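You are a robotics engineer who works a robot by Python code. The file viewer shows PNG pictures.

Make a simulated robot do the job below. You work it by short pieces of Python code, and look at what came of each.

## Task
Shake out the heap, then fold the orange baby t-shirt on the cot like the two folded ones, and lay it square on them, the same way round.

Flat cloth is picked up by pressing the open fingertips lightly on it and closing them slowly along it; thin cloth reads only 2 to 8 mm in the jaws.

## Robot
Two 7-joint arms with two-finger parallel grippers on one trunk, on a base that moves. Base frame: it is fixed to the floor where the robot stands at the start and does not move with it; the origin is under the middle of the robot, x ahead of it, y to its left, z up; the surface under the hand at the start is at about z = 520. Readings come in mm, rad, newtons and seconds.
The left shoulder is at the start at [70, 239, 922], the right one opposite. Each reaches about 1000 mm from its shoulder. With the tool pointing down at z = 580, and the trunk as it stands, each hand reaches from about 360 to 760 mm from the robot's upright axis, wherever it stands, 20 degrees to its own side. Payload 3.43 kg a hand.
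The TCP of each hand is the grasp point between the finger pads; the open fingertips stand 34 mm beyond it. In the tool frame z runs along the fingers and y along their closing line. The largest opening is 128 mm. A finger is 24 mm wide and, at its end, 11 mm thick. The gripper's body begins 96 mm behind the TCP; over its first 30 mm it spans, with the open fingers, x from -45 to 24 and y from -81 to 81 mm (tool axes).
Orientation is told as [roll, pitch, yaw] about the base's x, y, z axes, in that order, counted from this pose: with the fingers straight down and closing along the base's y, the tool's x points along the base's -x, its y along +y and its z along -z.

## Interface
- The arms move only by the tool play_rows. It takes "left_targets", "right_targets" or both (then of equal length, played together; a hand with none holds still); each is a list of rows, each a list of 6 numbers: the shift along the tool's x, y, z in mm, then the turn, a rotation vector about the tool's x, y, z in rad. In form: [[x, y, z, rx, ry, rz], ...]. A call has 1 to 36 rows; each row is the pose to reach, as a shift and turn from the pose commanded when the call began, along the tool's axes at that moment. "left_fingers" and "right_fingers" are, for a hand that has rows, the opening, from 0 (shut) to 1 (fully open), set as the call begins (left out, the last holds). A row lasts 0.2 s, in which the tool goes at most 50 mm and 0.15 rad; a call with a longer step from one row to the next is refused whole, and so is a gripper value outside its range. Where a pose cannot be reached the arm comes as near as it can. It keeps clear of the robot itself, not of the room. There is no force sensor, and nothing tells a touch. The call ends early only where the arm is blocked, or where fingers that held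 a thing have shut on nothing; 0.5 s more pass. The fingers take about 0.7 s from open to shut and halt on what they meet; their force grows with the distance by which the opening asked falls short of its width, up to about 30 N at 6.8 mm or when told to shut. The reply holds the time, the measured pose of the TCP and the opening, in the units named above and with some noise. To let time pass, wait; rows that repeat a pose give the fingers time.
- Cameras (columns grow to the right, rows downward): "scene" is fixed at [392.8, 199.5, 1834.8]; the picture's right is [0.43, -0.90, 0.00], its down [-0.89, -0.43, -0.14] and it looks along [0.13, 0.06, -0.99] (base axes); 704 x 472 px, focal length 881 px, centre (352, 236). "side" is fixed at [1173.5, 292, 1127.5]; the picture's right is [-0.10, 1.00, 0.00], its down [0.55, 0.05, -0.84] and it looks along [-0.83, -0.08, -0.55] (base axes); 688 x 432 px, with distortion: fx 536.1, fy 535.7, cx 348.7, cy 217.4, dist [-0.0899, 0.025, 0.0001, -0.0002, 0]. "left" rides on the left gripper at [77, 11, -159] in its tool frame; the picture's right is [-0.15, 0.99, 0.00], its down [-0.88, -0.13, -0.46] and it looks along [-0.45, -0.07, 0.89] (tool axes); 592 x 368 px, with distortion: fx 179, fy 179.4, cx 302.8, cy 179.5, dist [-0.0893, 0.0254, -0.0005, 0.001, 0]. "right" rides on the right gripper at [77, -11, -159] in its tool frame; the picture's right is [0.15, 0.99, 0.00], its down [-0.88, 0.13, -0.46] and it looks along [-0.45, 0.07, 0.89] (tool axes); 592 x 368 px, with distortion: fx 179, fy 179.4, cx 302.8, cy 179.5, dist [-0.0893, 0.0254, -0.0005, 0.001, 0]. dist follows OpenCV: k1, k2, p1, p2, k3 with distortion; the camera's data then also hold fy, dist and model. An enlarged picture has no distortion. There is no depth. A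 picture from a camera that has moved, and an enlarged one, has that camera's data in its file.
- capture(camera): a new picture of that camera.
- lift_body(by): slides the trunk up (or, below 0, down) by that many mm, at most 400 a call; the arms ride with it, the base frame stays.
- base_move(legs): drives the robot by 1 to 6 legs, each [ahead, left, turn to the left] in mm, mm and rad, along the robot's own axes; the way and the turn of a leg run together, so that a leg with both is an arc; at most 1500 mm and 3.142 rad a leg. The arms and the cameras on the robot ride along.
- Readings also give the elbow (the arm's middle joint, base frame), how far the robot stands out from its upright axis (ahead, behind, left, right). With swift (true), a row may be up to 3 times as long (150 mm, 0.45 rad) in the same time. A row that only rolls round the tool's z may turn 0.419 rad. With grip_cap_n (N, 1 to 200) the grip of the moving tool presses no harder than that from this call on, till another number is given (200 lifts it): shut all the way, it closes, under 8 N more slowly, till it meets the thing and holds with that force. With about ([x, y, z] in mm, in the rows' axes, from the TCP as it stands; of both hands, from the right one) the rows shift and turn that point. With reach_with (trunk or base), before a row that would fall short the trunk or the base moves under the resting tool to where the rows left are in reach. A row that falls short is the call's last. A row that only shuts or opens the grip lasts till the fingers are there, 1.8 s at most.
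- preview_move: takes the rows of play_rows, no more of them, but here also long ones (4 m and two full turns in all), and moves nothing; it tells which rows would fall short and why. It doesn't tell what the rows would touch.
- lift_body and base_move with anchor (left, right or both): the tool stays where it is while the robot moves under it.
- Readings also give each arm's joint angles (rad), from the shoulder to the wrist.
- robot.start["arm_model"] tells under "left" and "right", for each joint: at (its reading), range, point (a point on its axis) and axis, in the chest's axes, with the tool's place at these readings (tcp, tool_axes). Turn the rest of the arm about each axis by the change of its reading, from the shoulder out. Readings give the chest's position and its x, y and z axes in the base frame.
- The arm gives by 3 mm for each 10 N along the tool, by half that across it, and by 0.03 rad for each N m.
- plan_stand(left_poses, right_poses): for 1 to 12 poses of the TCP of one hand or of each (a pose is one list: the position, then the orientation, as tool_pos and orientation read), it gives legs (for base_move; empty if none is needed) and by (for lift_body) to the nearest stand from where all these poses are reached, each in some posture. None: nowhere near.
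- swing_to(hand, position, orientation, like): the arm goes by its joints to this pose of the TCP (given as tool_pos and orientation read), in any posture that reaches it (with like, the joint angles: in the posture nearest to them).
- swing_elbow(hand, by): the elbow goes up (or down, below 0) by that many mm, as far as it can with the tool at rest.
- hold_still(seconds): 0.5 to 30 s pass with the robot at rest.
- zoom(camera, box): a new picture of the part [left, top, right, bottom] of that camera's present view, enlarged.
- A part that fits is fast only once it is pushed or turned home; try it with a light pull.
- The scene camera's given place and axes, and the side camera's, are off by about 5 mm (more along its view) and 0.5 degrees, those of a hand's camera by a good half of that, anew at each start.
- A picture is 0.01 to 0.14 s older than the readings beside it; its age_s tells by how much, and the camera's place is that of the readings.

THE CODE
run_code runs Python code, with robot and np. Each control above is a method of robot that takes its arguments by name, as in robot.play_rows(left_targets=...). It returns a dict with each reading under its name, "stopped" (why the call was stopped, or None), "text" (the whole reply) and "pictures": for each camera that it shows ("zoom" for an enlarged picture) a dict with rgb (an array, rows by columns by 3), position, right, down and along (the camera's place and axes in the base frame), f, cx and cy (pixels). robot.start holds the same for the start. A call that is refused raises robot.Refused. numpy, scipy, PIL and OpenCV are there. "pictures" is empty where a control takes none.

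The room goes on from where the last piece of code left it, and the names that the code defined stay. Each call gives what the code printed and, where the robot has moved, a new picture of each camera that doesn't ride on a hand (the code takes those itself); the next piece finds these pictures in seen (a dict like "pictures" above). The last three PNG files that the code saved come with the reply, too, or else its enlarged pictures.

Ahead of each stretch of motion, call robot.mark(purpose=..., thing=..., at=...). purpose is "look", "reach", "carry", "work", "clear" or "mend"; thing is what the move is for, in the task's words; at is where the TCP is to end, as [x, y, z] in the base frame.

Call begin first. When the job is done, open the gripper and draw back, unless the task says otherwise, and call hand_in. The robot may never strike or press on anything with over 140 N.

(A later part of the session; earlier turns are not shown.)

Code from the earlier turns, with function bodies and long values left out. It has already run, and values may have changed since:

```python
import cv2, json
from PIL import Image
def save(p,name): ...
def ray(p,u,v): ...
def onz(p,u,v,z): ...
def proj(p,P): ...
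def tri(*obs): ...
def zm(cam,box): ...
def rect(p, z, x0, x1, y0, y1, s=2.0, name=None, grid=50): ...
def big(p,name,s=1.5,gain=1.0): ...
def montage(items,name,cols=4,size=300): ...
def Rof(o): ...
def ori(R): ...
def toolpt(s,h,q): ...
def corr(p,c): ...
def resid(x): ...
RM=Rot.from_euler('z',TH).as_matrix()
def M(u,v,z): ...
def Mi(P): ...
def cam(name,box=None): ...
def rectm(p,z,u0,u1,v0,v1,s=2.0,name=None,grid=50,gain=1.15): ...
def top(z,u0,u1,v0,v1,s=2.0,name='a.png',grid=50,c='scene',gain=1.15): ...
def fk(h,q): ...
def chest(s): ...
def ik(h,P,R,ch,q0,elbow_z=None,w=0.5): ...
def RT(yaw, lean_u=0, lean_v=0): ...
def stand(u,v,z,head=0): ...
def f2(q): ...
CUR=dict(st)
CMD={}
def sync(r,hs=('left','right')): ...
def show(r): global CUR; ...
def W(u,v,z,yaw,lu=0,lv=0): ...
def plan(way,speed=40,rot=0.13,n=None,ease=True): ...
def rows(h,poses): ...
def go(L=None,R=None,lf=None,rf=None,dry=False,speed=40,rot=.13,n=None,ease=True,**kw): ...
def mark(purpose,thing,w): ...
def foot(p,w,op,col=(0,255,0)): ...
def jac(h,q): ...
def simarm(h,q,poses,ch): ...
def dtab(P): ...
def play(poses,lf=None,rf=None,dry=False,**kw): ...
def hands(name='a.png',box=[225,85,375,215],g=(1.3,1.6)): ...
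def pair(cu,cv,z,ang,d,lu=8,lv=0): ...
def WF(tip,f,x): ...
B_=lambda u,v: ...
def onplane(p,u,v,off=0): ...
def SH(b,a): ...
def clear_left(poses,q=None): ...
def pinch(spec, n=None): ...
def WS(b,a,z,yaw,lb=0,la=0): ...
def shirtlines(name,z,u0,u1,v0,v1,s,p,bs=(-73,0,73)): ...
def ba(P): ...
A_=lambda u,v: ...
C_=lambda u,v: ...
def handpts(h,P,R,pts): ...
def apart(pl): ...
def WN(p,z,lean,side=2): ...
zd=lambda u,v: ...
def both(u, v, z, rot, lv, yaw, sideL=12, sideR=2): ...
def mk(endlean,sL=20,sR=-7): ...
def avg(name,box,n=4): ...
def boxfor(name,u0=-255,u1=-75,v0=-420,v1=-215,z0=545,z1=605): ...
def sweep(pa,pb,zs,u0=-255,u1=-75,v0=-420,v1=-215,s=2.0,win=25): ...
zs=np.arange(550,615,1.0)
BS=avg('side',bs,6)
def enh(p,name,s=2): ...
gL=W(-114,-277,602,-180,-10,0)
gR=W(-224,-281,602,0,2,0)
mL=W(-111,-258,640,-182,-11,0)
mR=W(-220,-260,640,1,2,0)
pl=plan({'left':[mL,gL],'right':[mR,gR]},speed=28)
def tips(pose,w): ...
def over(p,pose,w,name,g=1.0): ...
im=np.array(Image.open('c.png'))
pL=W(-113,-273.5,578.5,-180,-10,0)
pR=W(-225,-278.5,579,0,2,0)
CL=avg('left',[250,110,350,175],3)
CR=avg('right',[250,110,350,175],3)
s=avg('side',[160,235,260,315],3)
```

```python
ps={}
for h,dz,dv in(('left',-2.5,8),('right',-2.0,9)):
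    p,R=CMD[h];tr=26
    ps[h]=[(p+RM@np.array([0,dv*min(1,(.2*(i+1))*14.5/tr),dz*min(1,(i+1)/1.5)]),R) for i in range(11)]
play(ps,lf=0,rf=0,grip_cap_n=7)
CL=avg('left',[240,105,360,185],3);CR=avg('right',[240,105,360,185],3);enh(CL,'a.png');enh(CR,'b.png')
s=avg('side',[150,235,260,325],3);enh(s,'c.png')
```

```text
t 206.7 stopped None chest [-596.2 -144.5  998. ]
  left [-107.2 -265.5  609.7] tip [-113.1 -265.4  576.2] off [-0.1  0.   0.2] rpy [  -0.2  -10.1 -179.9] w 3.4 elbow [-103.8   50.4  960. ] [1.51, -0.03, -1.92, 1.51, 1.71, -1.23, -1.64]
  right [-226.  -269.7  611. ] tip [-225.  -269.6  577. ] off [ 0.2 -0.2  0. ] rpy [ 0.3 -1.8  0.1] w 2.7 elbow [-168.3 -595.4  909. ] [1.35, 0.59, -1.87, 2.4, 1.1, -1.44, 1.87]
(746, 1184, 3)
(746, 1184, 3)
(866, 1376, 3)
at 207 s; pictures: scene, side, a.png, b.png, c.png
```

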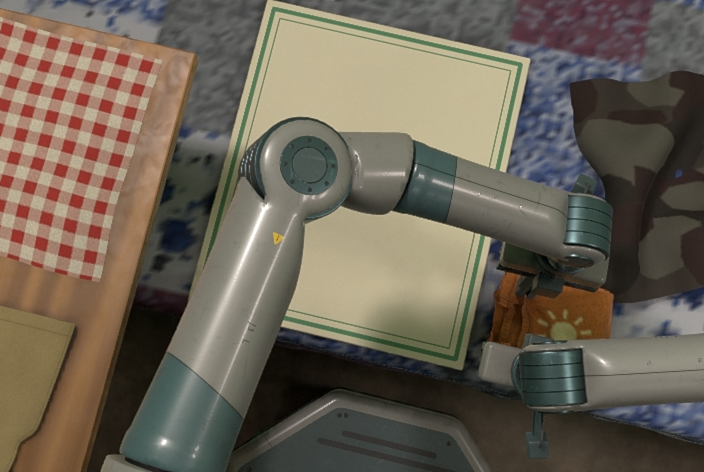

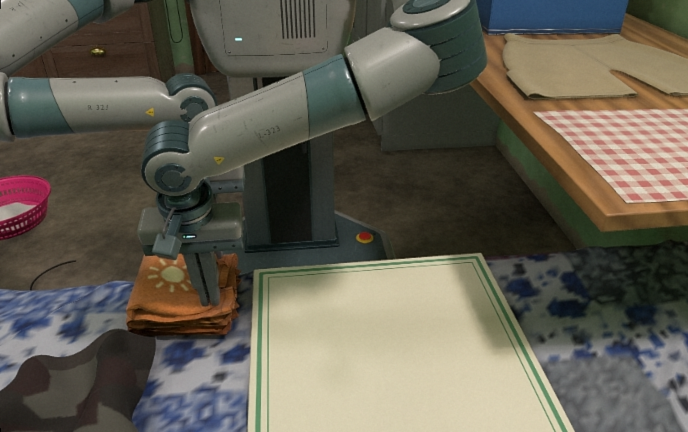

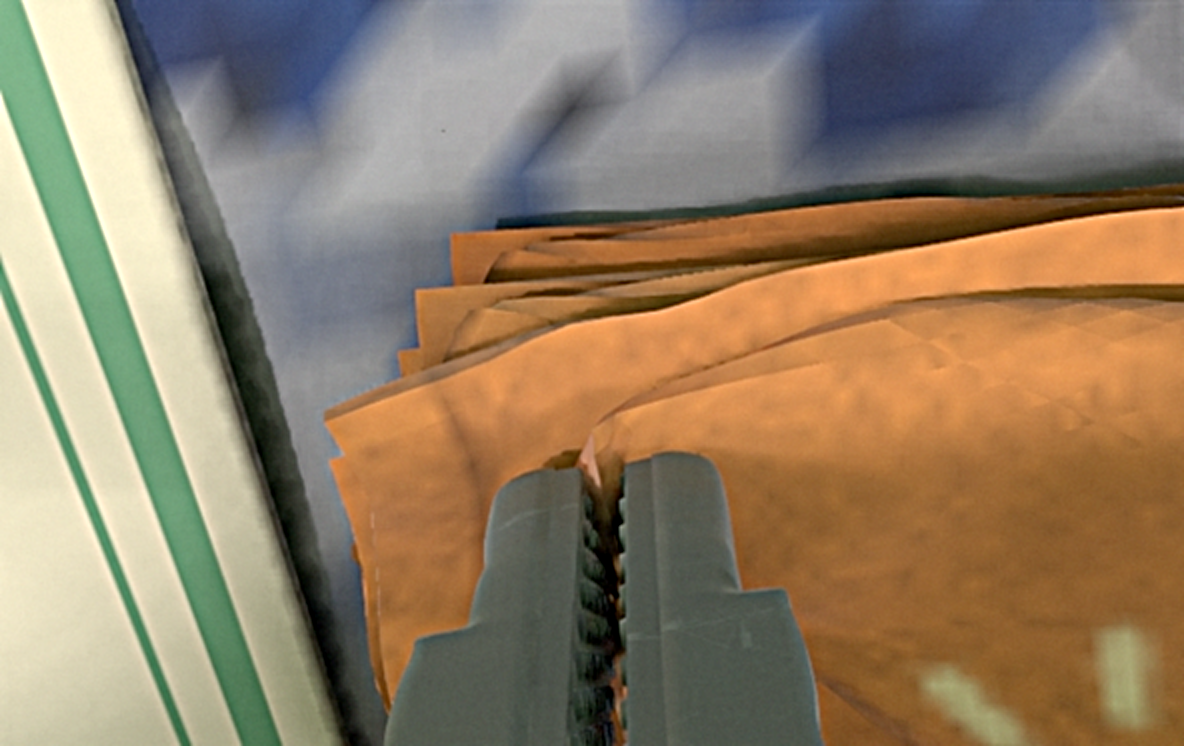

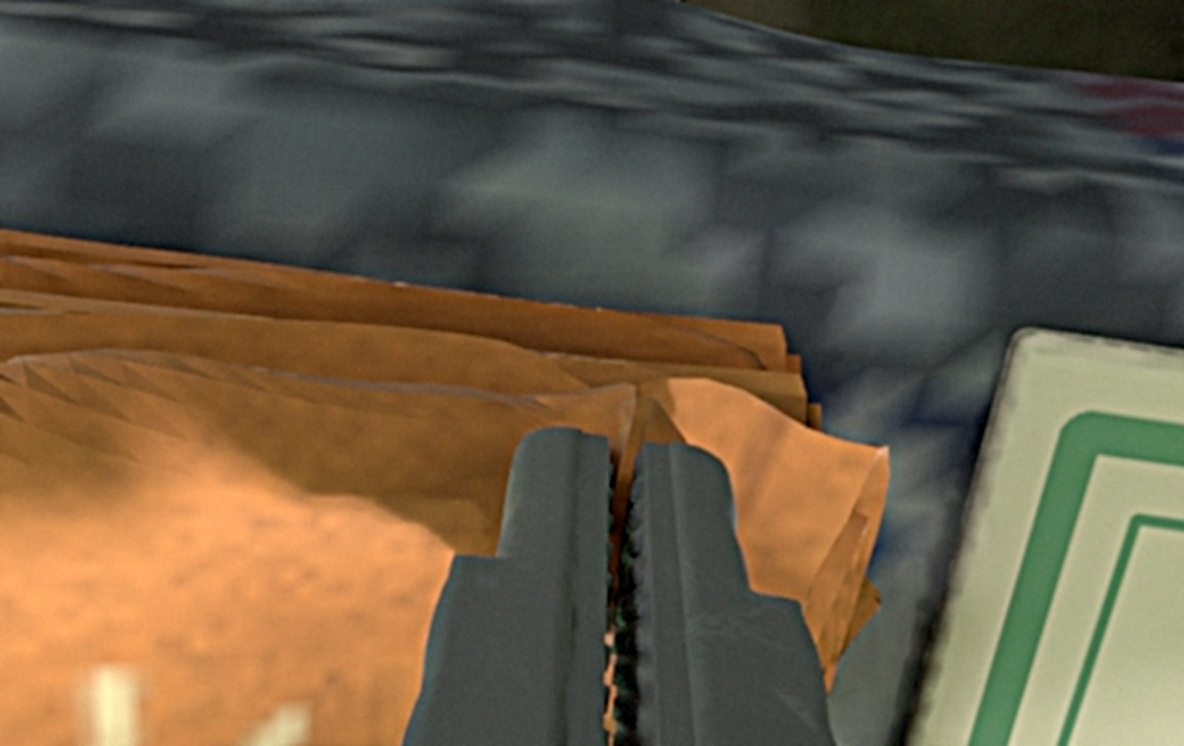

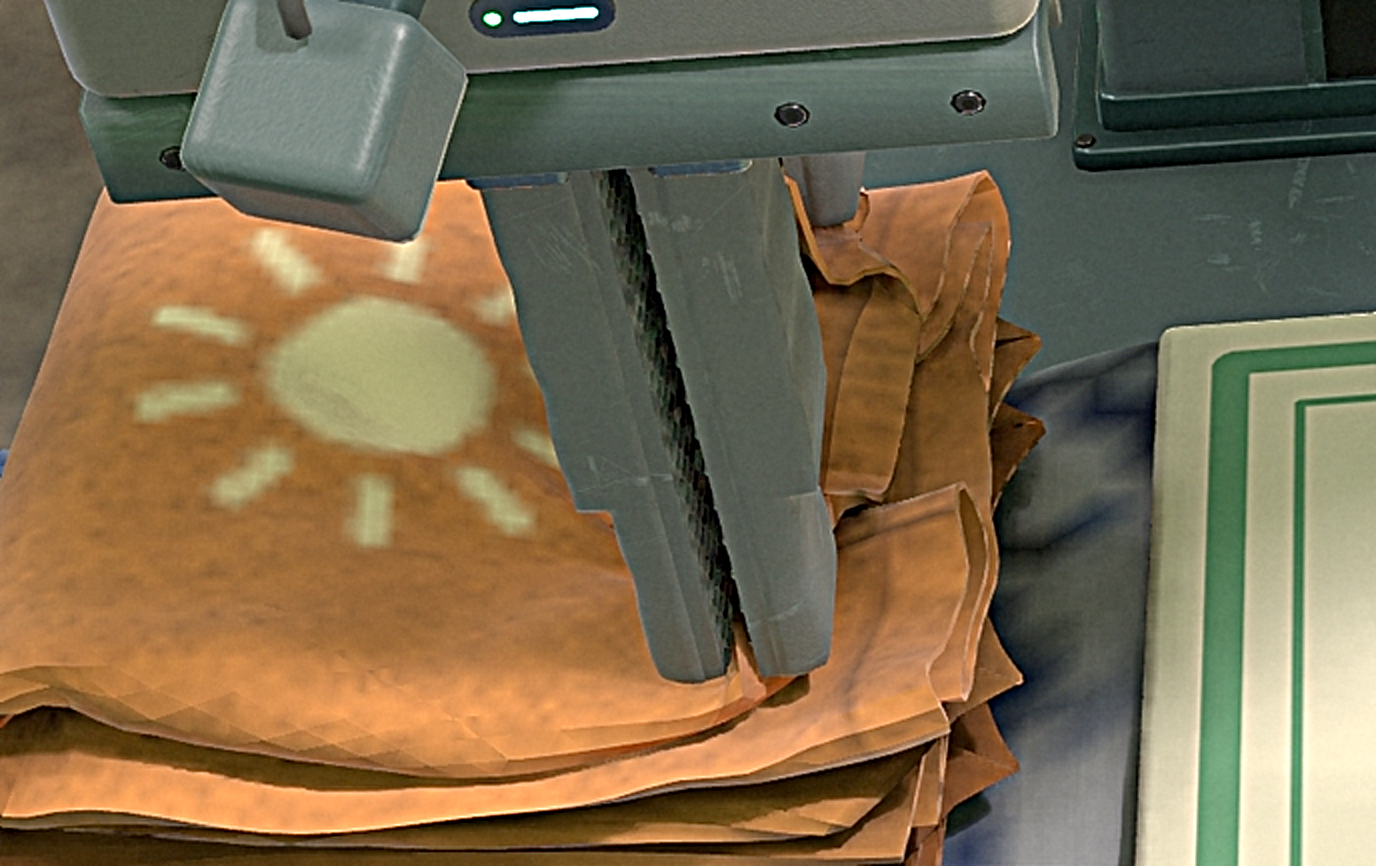

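```python
AL=avg('left',boxfor('left'));AR=avg('right',boxfor('right'));AS=avg('side',boxfor('side'))
enh(AL,'a.png');enh(AR,'b.png');enh(AS,'c.png')
```

```text
(746, 1184, 3)
(746, 1184, 3)
(866, 1376, 3)
at 207 s; pictures: a.png, b.png, c.png
```

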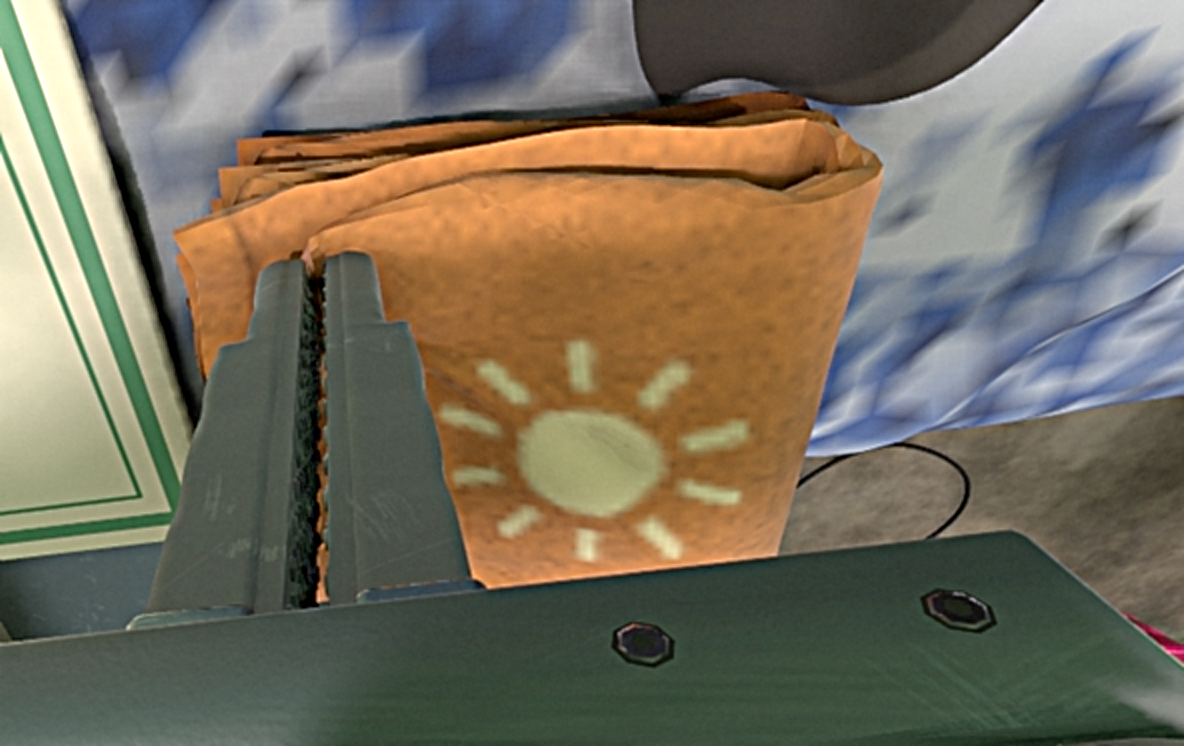

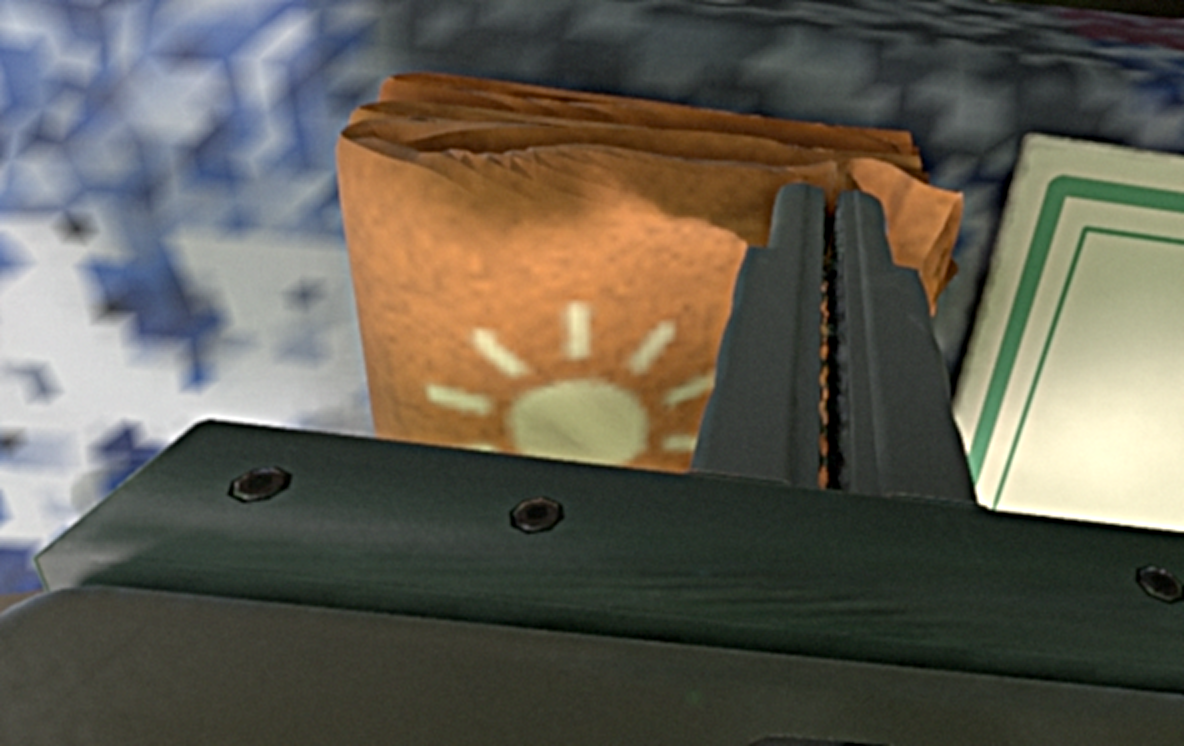

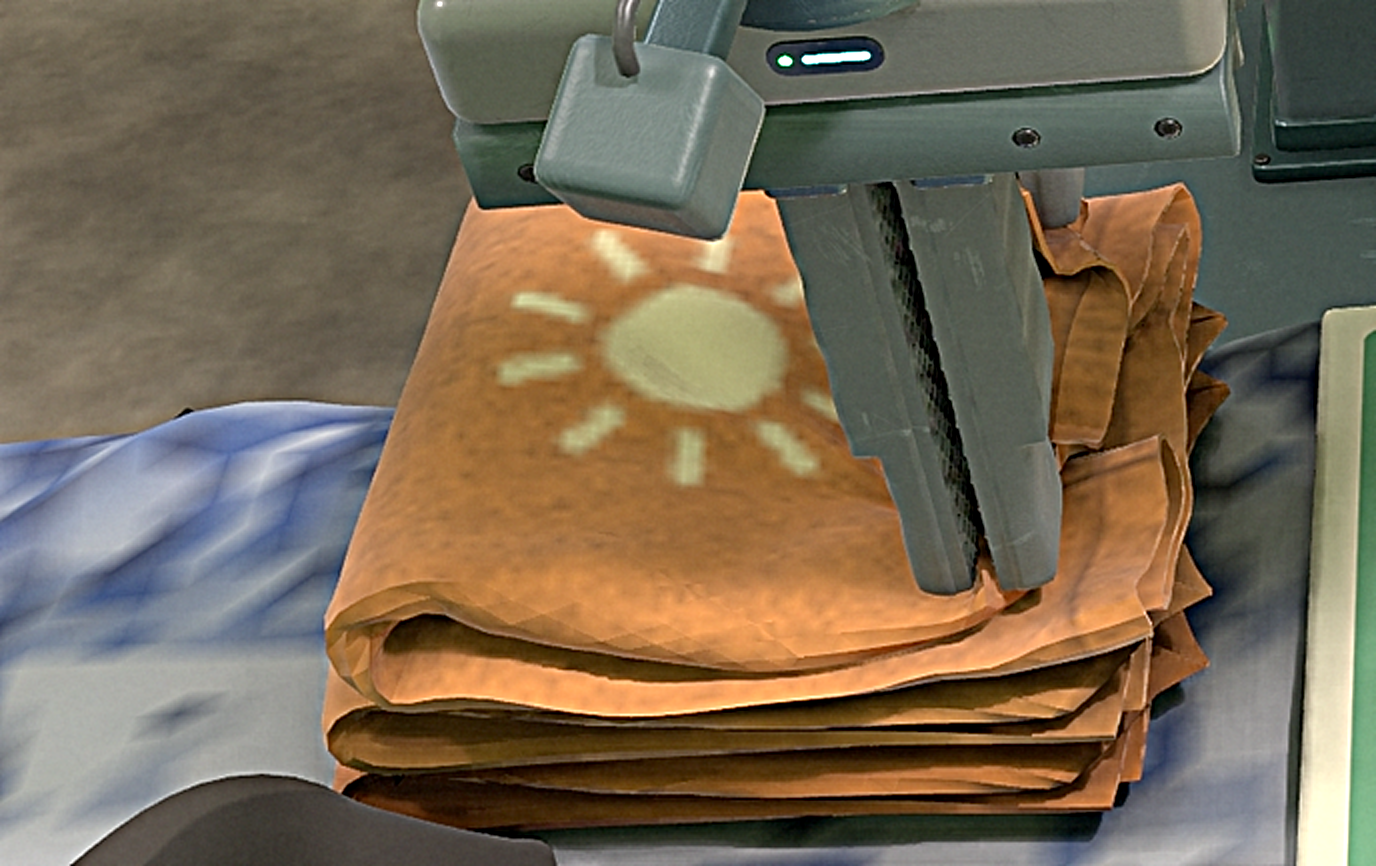

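```python
pts={'sun':[(AS,695,348),(AL,592,463)],'fold far':[(AS,328,625),(AL,882,168)],'hem far':[(AS,1152,628),(AL,175,233)],'hem near':[(AS,1185,185),(AR,960,195)],
'model2 hem':[(AS,1115,740),(AL,219,169)],'model1 hem':[(AS,1114,806),(AL,237,140)]}
for k,o in pts.items():
    P,e=tri(*[(p,u/2,v/2) for p,u,v in o]);print(k,np.round(Mi(P),1),e)
for nm,(u,v),z in(('near neck',(1120,272),580),('back collar',(1112,380),574),('far end collar',(1100,445),575)):print(nm,np.round(Mi(onz(AS,u/2,v/2,z))))
for nm,(u,v),z in(('near fold',(338,150),577),('m2 near fold',(350,118),546),('m1 near fold',(382,85),528)):print(nm,np.round(Mi(onz(AR,u/2,v/2,z))))
C2=sweep(AL,AS,zs);Z=zs[C2.argmax(0)];Q=C2.max(0)
print('     ',' '.join('%7d'%v for v in range(-295,-411,-15)))
for u in range(-95,-246,-15):
    print('%5d'%u,' '.join('%3d(%2d)'%(Z[int((-75-u)*2),int((-215-v)*2)],Q[int((-75-u)*2),int((-215-v)*2)]*100) for v in range(-295,-411,-15)))
```

```text
sun [-174.3 -332.   583.4] [0.5, 0.5]
fold far [ -90.6 -385.8  590.2] [0.9, 0.9]
hem far [ -90.9 -233.   572.3] [0.7, 0.7]
hem near [-239.3 -236.6  568.3] [0.4, 0.4]
model2 hem [ -86.9 -242.8  547.1] [0.8, 0.8]
model1 hem [ -87.5 -245.9  528.1] [0.2, 0.2]
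near neck [-194. -246.  580.]
back collar [-165. -246.  574.]
far end collar [-143. -247.  575.]
near fold [-232. -390.  577.]
m2 near fold [-229. -403.  546.]
m1 near fold [-234. -402.  528.]
         -295    -310    -325    -340    -355    -370    -385    -400
  -95 579(68) 582(81) 584(78) 577(71) 581(62) 577(46) 567(23) 596(36)
 -110 579(82) 581(86) 584(78) 589(68) 593(54) 551(51) 559(19) 582(47)
 -125 577(71) 579(86) 584(87) 588(74) 592(66) 550(37) 550(45) 554(25)
 -140 583(51) 578(92) 585(96) 587(90) 590(70) 598(29) 595(52) 578( 7)
 -155 571(15) 583(81) 585(94) 591(91) 591(86) 594(30) 588(15) 563(24)
 -170 577(17) 578(64) 583(87) 589(75) 591(85) 592(53) 601(21) 614(14)
 -185 604(37) 581(42) 577(86) 584(92) 592(88) 589(62) 598(59) 590(26)
 -200 580(67) 607(49) 569(86) 579(97) 588(82) 597(42) 594(60) 586(26)
 -215 588(37) 595(46) 556(70) 573(81) 567(70) 584(51) 585(30) 583(44)
 -230 580(18) 575(32) 581(27) 564(53) 561(46) 574(50) 606(22) 579(25)
 -245 571(16) 613(35) 574(32) 555(33) 551(30) 565(38) 562(20) 582(26)
at 207 s; pictures: none, as the robot has not moved
```

```python
qL=W(-101,-263,586,-180,-10,0);qR=W(-228,-266,586,0,2,0)
mark('work','orange baby t-shirt (spread the shoulders)',qL)
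go(L=[W(-111,-265,583,-180,-10,0),qL],R=[W(-225.5,-269,583,0,2,0),qR],lf=0,rf=0,speed=5)
AL=avg('left',boxfor('left'),3);AR=avg('right',boxfor('right'),3);AS=avg('side',boxfor('side'),3)
enh(AL,'a.png');enh(AR,'b.png');enh(AS,'c.png')
```

```text
t 208.2 stopped None chest [-596.1 -144.5  997.5]
  left [ -95.1 -262.9  618.8] tip [-101.1 -262.8  585.3] off [ 0.   0.1 -0.7] rpy [  -0.2  -10.2 -179.9] w 3.4 elbow [-103.4   52.4  969. ] [1.53, -0.03, -1.92, 1.48, 1.74, -1.24, -1.68]
  right [-229.2 -266.8  619.6] tip [-228.1 -266.6  585.6] off [ 0.  -0.8 -0.4] rpy [ 0.3 -1.8  0. ] w 2.7 elbow [-165.6 -591.9  913. ] [1.37, 0.58, -1.86, 2.42, 1.12, -1.45, 1.89]
(746, 1184, 3)
(746, 1184, 3)
(866, 1376, 3)
at 208 s; pictures: scene, side, a.png, b.png, c.png
```

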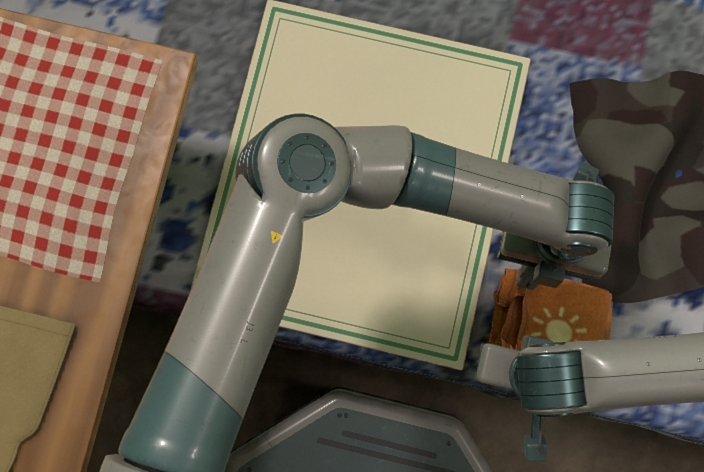

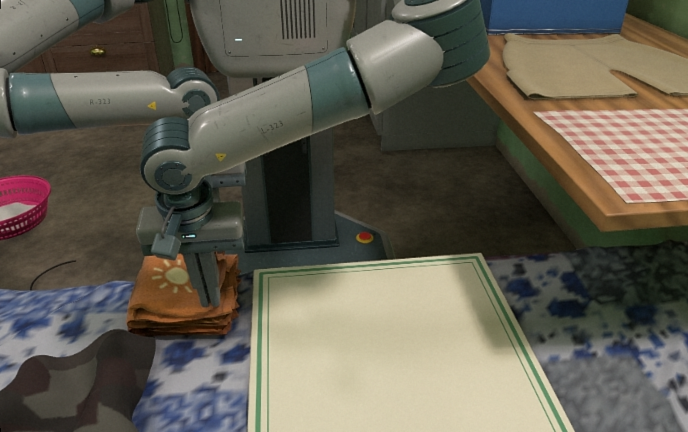

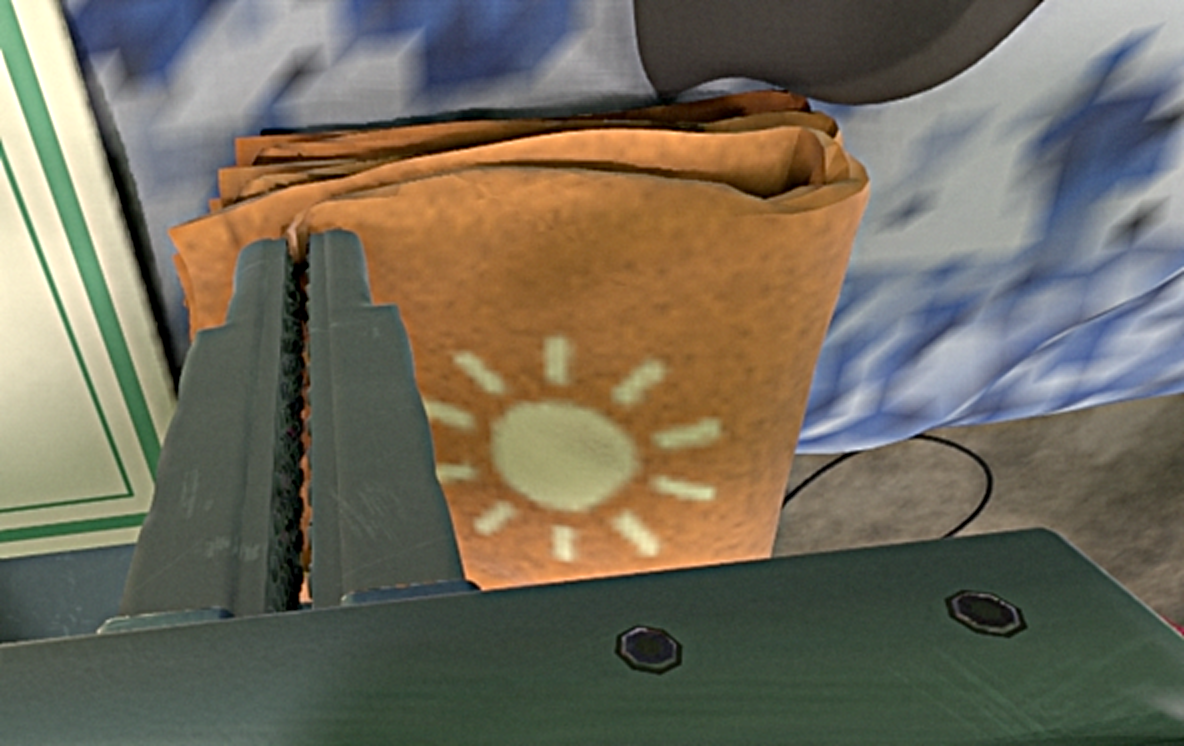

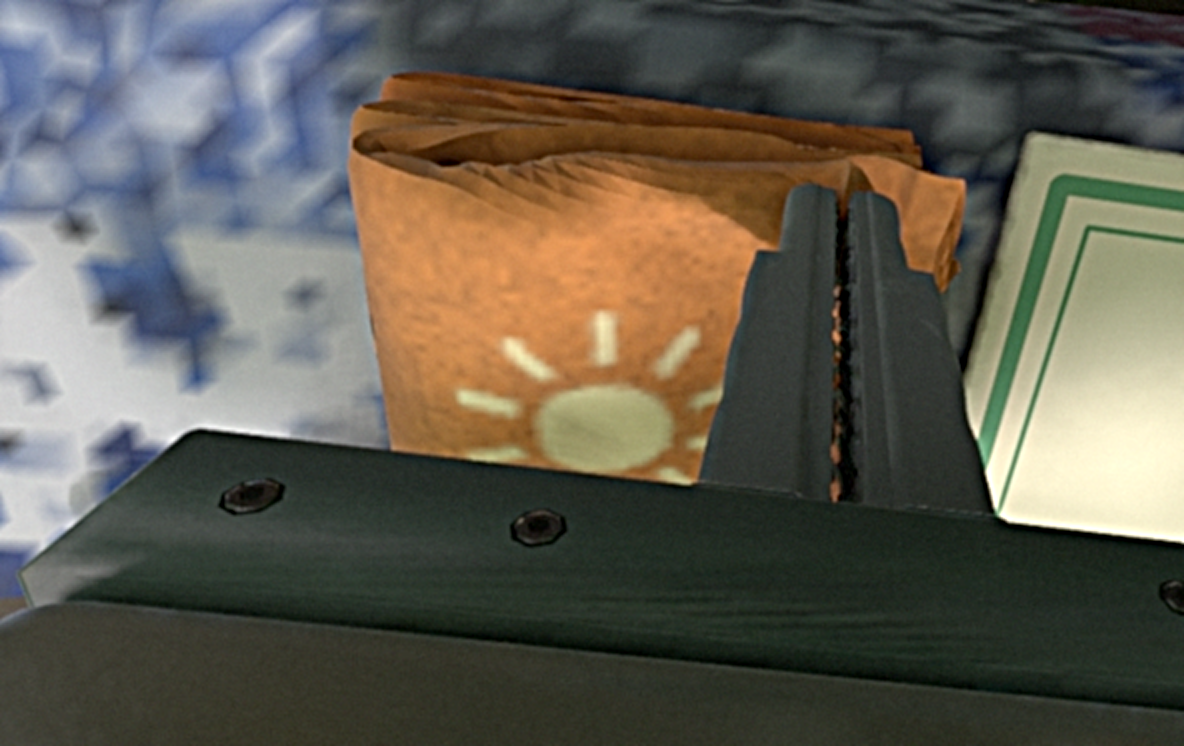

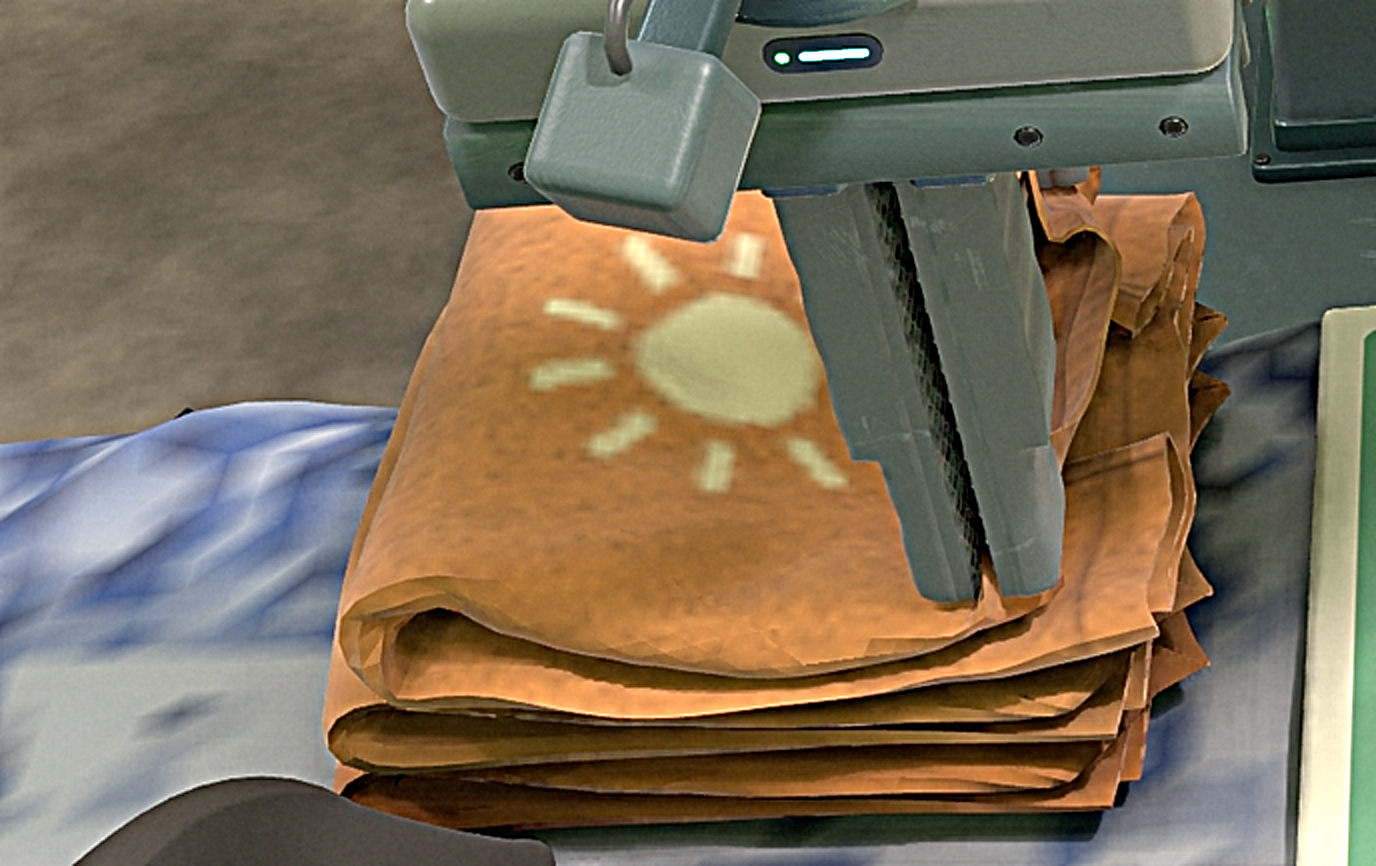

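```python
eL=W(-101,-252,650,-180,-10,0);eR=W(-228,-255,650,0,2,0)
mark('clear','orange baby t-shirt',eL)
ps={'left':[W(-101,-263+d,586+z,-180,-10,0) for d,z in((2,0),(6,0),(8,2),(9,9),(10,24),(11,44),(11,59),(11,64))],
    'right':[W(-228,-266+d,586+z,0,2,0) for d,z in((2,0),(6,0),(8,2),(9,9),(10,24),(11,44),(11,59),(11,64))]}
play(ps,lf=34,rf=34,grip_cap_n=200)
AL=avg('left',boxfor('left'),3);AR=avg('right',boxfor('right'),3);AS=avg('side',boxfor('side'),3)
enh(AL,'a.png');enh(AR,'b.png');enh(AS,'c.png')
```

```text
t 210.3 stopped None chest [-596.1 -144.4  996.5]
  left [ -94.6 -251.5  683. ] tip [-100.5 -251.7  649.5] off [ 0.5  0.5 -0.5] rpy [   0.3  -10.1 -179.9] w 34.6 elbow [-101.    73.3 1008. ] [1.62, 0.02, -1.84, 1.57, 1.8, -1.3, -1.65]
  right [-229.6 -255.1  683.8] tip [-228.5 -255.1  649.8] off [-0.4 -0.1 -0.2] rpy [ 0.1 -1.9  0.1] w 33.8 elbow [-150.3 -577.8  959. ] [1.49, 0.54, -1.76, 2.47, 1.31, -1.5, 1.94]
(746, 1184, 3)
(746, 1184, 3)
(866, 1376, 3)
at 210 s; pictures: scene, side, a.png, b.png, c.png
```

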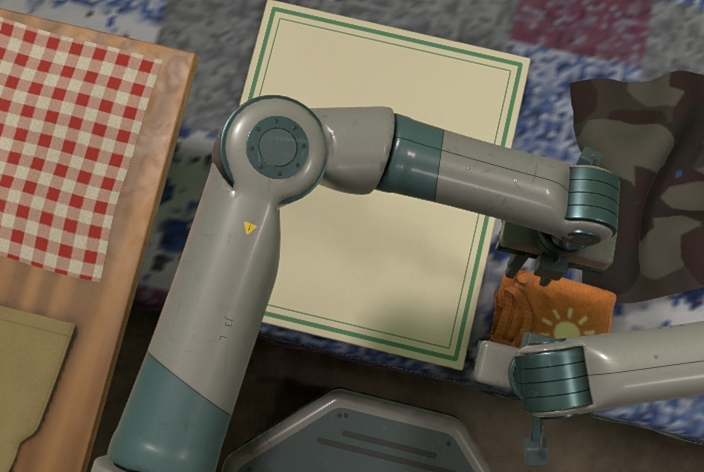

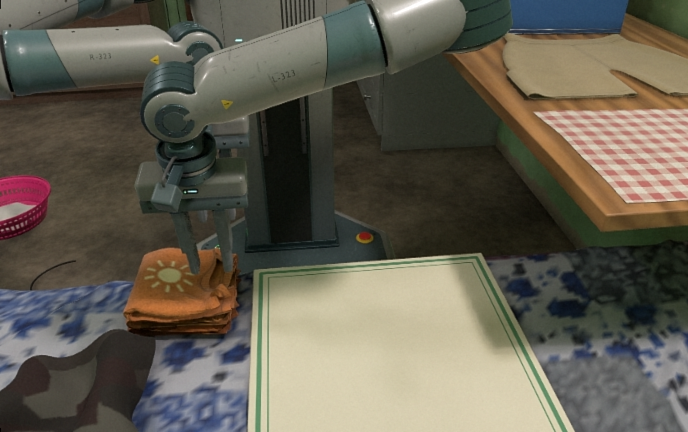

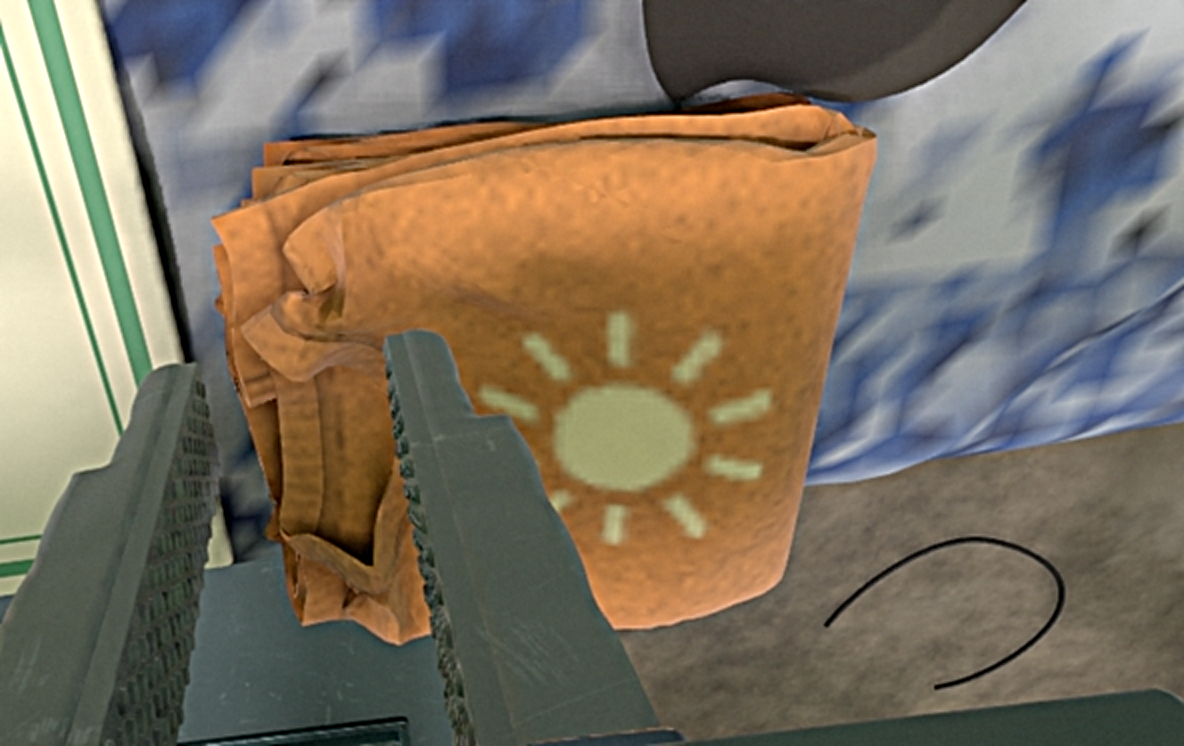

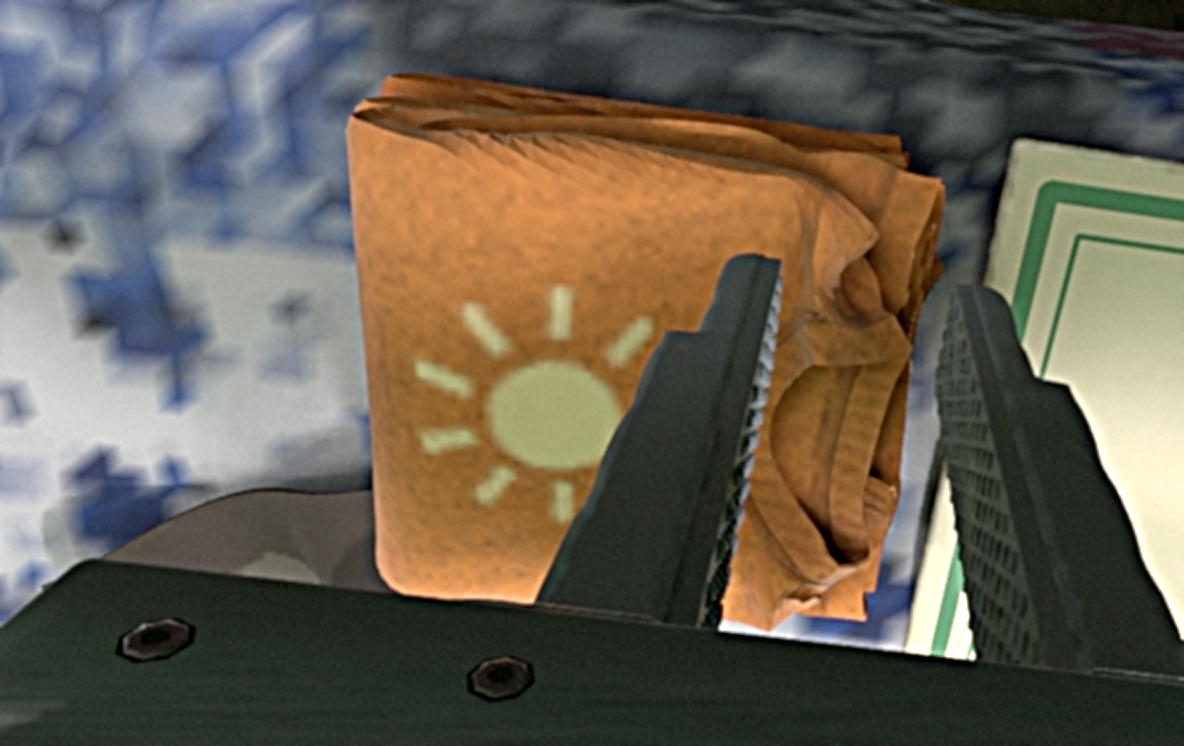

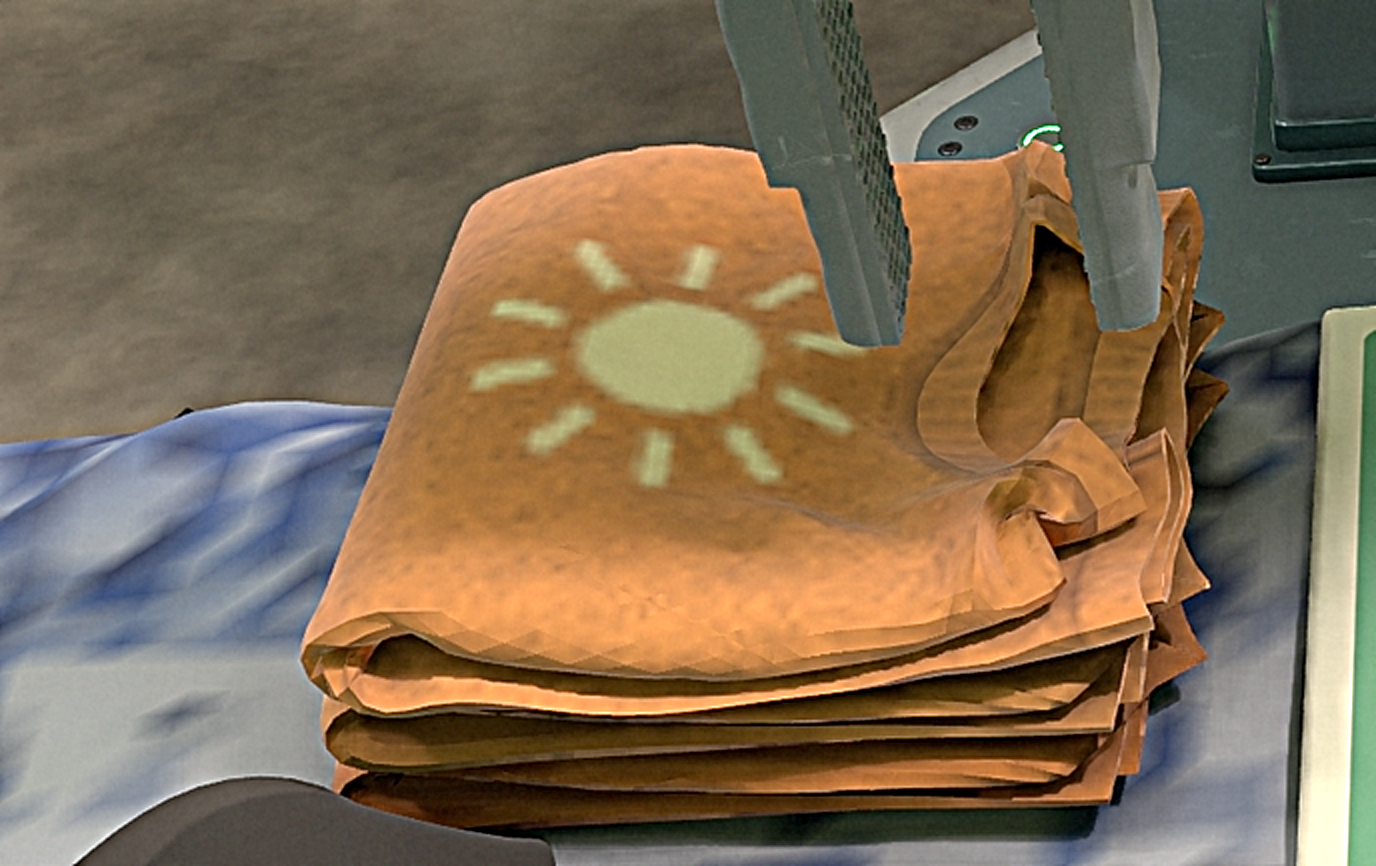

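```python
pts={'sun':[(AS,670,355),(AL,624,436),(AR,556,413)],'fold far':[(AS,303,655),(AL,876,137)],'hem far':[(AS,1150,620),(AL,213,217)],'hem near':[(AS,1190,190),(AR,943,180)],
'far neck':[(AS,1143,508),(AL,241,330)],'far sh':[(AS,1064,580),(AL,284,250)],'far beak':[(AS,1075,418),(AL,300,381)],'near neck':[(AL,280,533),(AR,910,345)],
'model2 hem':[(AS,1111,731),(AL,252,169)],'model1 hem':[(AS,1110,803),(AL,264,143)]}
for k,o in pts.items():
    P,e=tri(*[(p,u/2,v/2) for p,u,v in o]);print(k,np.round(Mi(P),1),e)
for nm,(u,v),z in(('near fold',(348,122),575),('m2 near fold',(356,108),546),('m1 near fold',(382,85),528)):print(nm,np.round(Mi(onz(AR,u/2,v/2,z))))
for pa,pb in((AL,AS),(AL,AR)):
  C2=sweep(pa,pb,zs);Z=zs[C2.argmax(0)];Q=C2.max(0)
  print('     ',' '.join('%7d'%v for v in range(-250,-411,-15)))
  for u in range(-95,-246,-15):
    print('%5d'%u,' '.join('%3d(%2d)'%(Z[int((-75-u)*2),int((-215-v)*2)],Q[int((-75-u)*2),int((-215-v)*2)]*100) for v in range(-250,-411,-15)))
```

```text
sun [-165.4 -334.6  588.3] [0.7, 1.0, 0.6]
fold far [ -91.4 -392.6  582.2] [0.9, 0.9]
hem far [ -88.7 -233.2  575.9] [0.2, 0.2]
hem near [-241.2 -235.5  565.6] [0.1, 0.1]
far neck [-119.2 -235.5  578.7] [1.1, 1.1]
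far sh [ -98.8 -249.8  579. ] [0.4, 0.4]
far beak [-128.7 -248.6  594.6] [0.1, 0.1]
near neck [-194.7 -235.   573.6] [1.8, 1.8]
model2 hem [ -87.5 -243.5  548.8] [0.6, 0.6]
model1 hem [ -87.7 -246.5  528.8] [0.3, 0.3]
near fold [-236. -391.  575.]
m2 near fold [-232. -402.  546.]
m1 near fold [-235. -401.  528.]
         -250    -265    -280    -295    -310    -325    -340    -355    -370    -385    -400
  -95 581(74) 592(55) 585(80) 585(89) 586(89) 587(85) 588(77) 591(70) 593(71) 552(50) 609(34)
 -110 592(47) 593(48) 584(73) 585(84) 585(90) 587(90) 590(77) 592(76) 594(67) 554(52) 598(47)
 -125 592(55) 550(33) 582(20) 581(62) 584(77) 587(85) 592(88) 594(82) 595(57) 602(28) 599(37)
 -140 561(28) 613(56) 612(32) 581(55) 583(94) 588(93) 592(92) 593(87) 596(55) 595(39) 597(37)
 -155 578(55) 609(34) 573(38) 579(59) 585(82) 589(95) 594(94) 595(93) 596(77) 609(21) 602(13)
 -170 578(57) 582(68) 566(45) 573(24) 589(37) 587(96) 591(92) 594(87) 596(85) 596(51) 598(24)
 -185 574(24) 583(63) 581(46) 584(17) 558(25) 587(88) 590(92) 595(94) 594(75) 604(57) 594(37)
 -200 589(47) 593(36) 552(23) 554(24) 551(53) 585(39) 588(91) 594(91) 560(62) 598(64) 571(15)
 -215 581(39) 550(47) 562(37) 575(37) 605(24) 604(26) 588(86) 592(81) 590(62) 588(61) 577(46)
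 -230 569(39) 576(25) 557(26) 592(32) 597(22) 597(36) 588(69) 588(76) 586(52) 581(56) 575(52)
 -245 585(27) 579(37) 550(21) 569(22) 558(18) 589(30) 585(74) 585(85) 582(84) 577(70) 572(63)
         -250    -265    -280    -295    -310    -325    -340    -355    -370    -385    -400
  -95 569(25) 582(49) 611(35) 609(16) 572(39) 606(17) 614(20) 581(56) 585(57) 585(24) 592(22)
 -110 562(47) 610(24) 559(37) 601(31) 605(33) 598(49) 608(36) 587(41) 589(43) 606( 9) 604(31)
 -125 610(28) 559(21) 614(41) 565(17) 550(21) 589(58) 588(42) 590(53) 586(27) 608(61) 587(53)
 -140 558(34) 560(29) 584(34) 595(26) 599(17) 598(39) 589(76) 592(76) 562(42) 563(27) 590(57)
 -155 550(38) 587(29) 576(23) 569(15) 586(43) 586(70) 590(80) 593(75) 595(59) 614(48) 568(38)
 -170 555(43) 569(56) 574(25) 568( 5) 601(28) 587(87) 592(81) 594(81) 595(74) 580(46) 554(45)
 -185 561(21) 601(38) 551(22) 557( 9) 552(18) 587(80) 591(66) 593(86) 595(61) 554(41) 560(36)
 -200 575(50) 574(19) 551(-17) 597(23) 613(17) 586(34) 589(71) 595(64) 594(29) 564(29) 591(42)
 -215 577(32) 568(41) 611(21) 600(41) 584(22) 613(36) 591(45) 595(56) 614(16) 591(36) 605(37)
 -230 567(52) 584(47) 550(18) 558(19) 594(18) 613(-11) 593(42) 591(30) 588(50) 586(32) 592(49)
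 -245 604(50) 576(42) 608(26) 591(15) 575(18) 568( 5) 588(21) 553(40) 602(43) 588(29) 566(28)
at 210 s; pictures: none, as the robot has not moved
```

```python
def pat(v,z): return W(-118,v,z,-180,-4,0),W(-212,v,z,0,0,0)
wl,wr=zip(*[(W(-110,-320,640,-180,-7,0),W(-220,-320,640,0,1,0)),pat(-373,612),pat(-376,590),pat(-377,567)])
pl=plan({'left':list(wl),'right':list(wr)},speed=22);print(apart(pl));play(pl,dry=True)
o=simarm('right',CUR['right_joint angles'],pl['right'],chest(CUR));print([f2(x[0]) for x in o][-1])
print(robot.start['arm_model']['right'] if 0 else '')
```

```text
[63, 55, 44, 33, 20, 7, -3, -3, -3, -3]
table clearance {'elbow': 166, 'fore': 209, 'hand': 393} [1.49, -0.29, -1.94, 1.27, 1.67, -1.22, -1.59]
preview 10 rows: every row is in reach
[1.37, 0.9, -1.9, 2.38, 1.12, -1.34, 1.55]
at 210 s; pictures: scene, side
```

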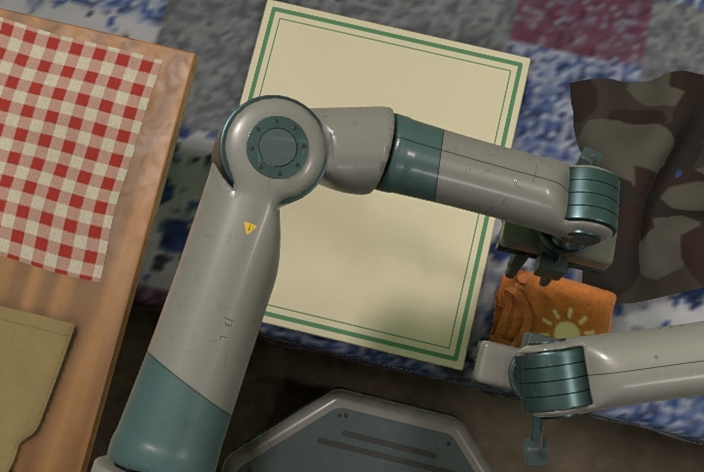

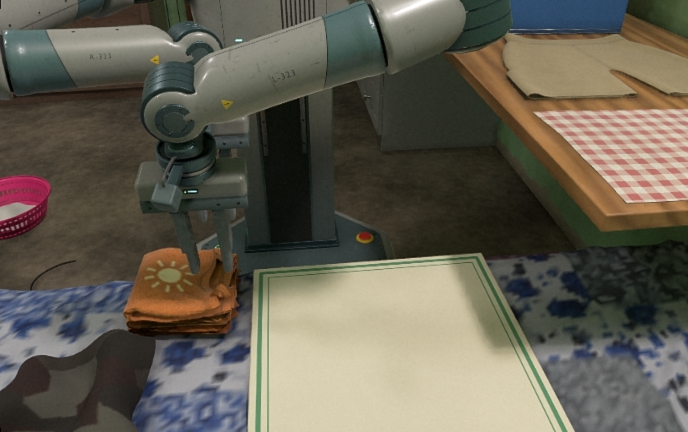

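```python
def pat(v,z): return W(-117,v,z,-180,-8,0),W(-213,v,z,0,3,0)
wl,wr=zip(*[(W(-110,-320,640,-180,-9,0),W(-220,-320,640,0,2.5,0)),pat(-372,614),pat(-376,594)])
pl=plan({'left':list(wl),'right':list(wr)},speed=28)
for z in (585,578,572,569,568):
    a,b=pat(-377,z);pl['left'].append(a);pl['right'].append(b)
ap=apart(pl);print(ap)
if min(ap)>15:
    mark('work','orange baby t-shirt (pat the fold flat)',pl['left'][-1])
    play(pl,lf=2,rf=2)
    AL=avg('left',boxfor('left'),3);AR=avg('right',boxfor('right'),3);AS=avg('side',boxfor('side'),3)
    enh(AL,'a.png');enh(AR,'b.png');enh(AS,'c.png')
```

```text
[63, 57, 50, 42, 34, 32, 32, 32, 32, 32, 32, 32]
t 213.2 stopped None chest [-597.2 -145.1 1000.6]
  left [-112.1 -377.2  603.6] tip [-116.8 -377.1  569.9] off [ 0.2 -0.2  1.9] rpy [ -0.2  -8.1 179.9] w 0.0 elbow [-132.6  -60.   946. ] [1.46, -0.3, -1.91, 1.2, 1.73, -1.26, -1.68]
  right [-214.6 -377.6  603.5] tip [-212.7 -377.5  569.6] off [ 0.2 -0.6  1.5] rpy [ 0.1 -3.2  0.1] w 0.0 elbow [-254.7 -702.7  926. ] [1.34, 0.91, -1.89, 2.42, 1.03, -1.36, 1.6]
(746, 1184, 3)
(746, 1184, 3)
(866, 1376, 3)
at 213 s; pictures: scene, side, a.png, b.png, c.png
```

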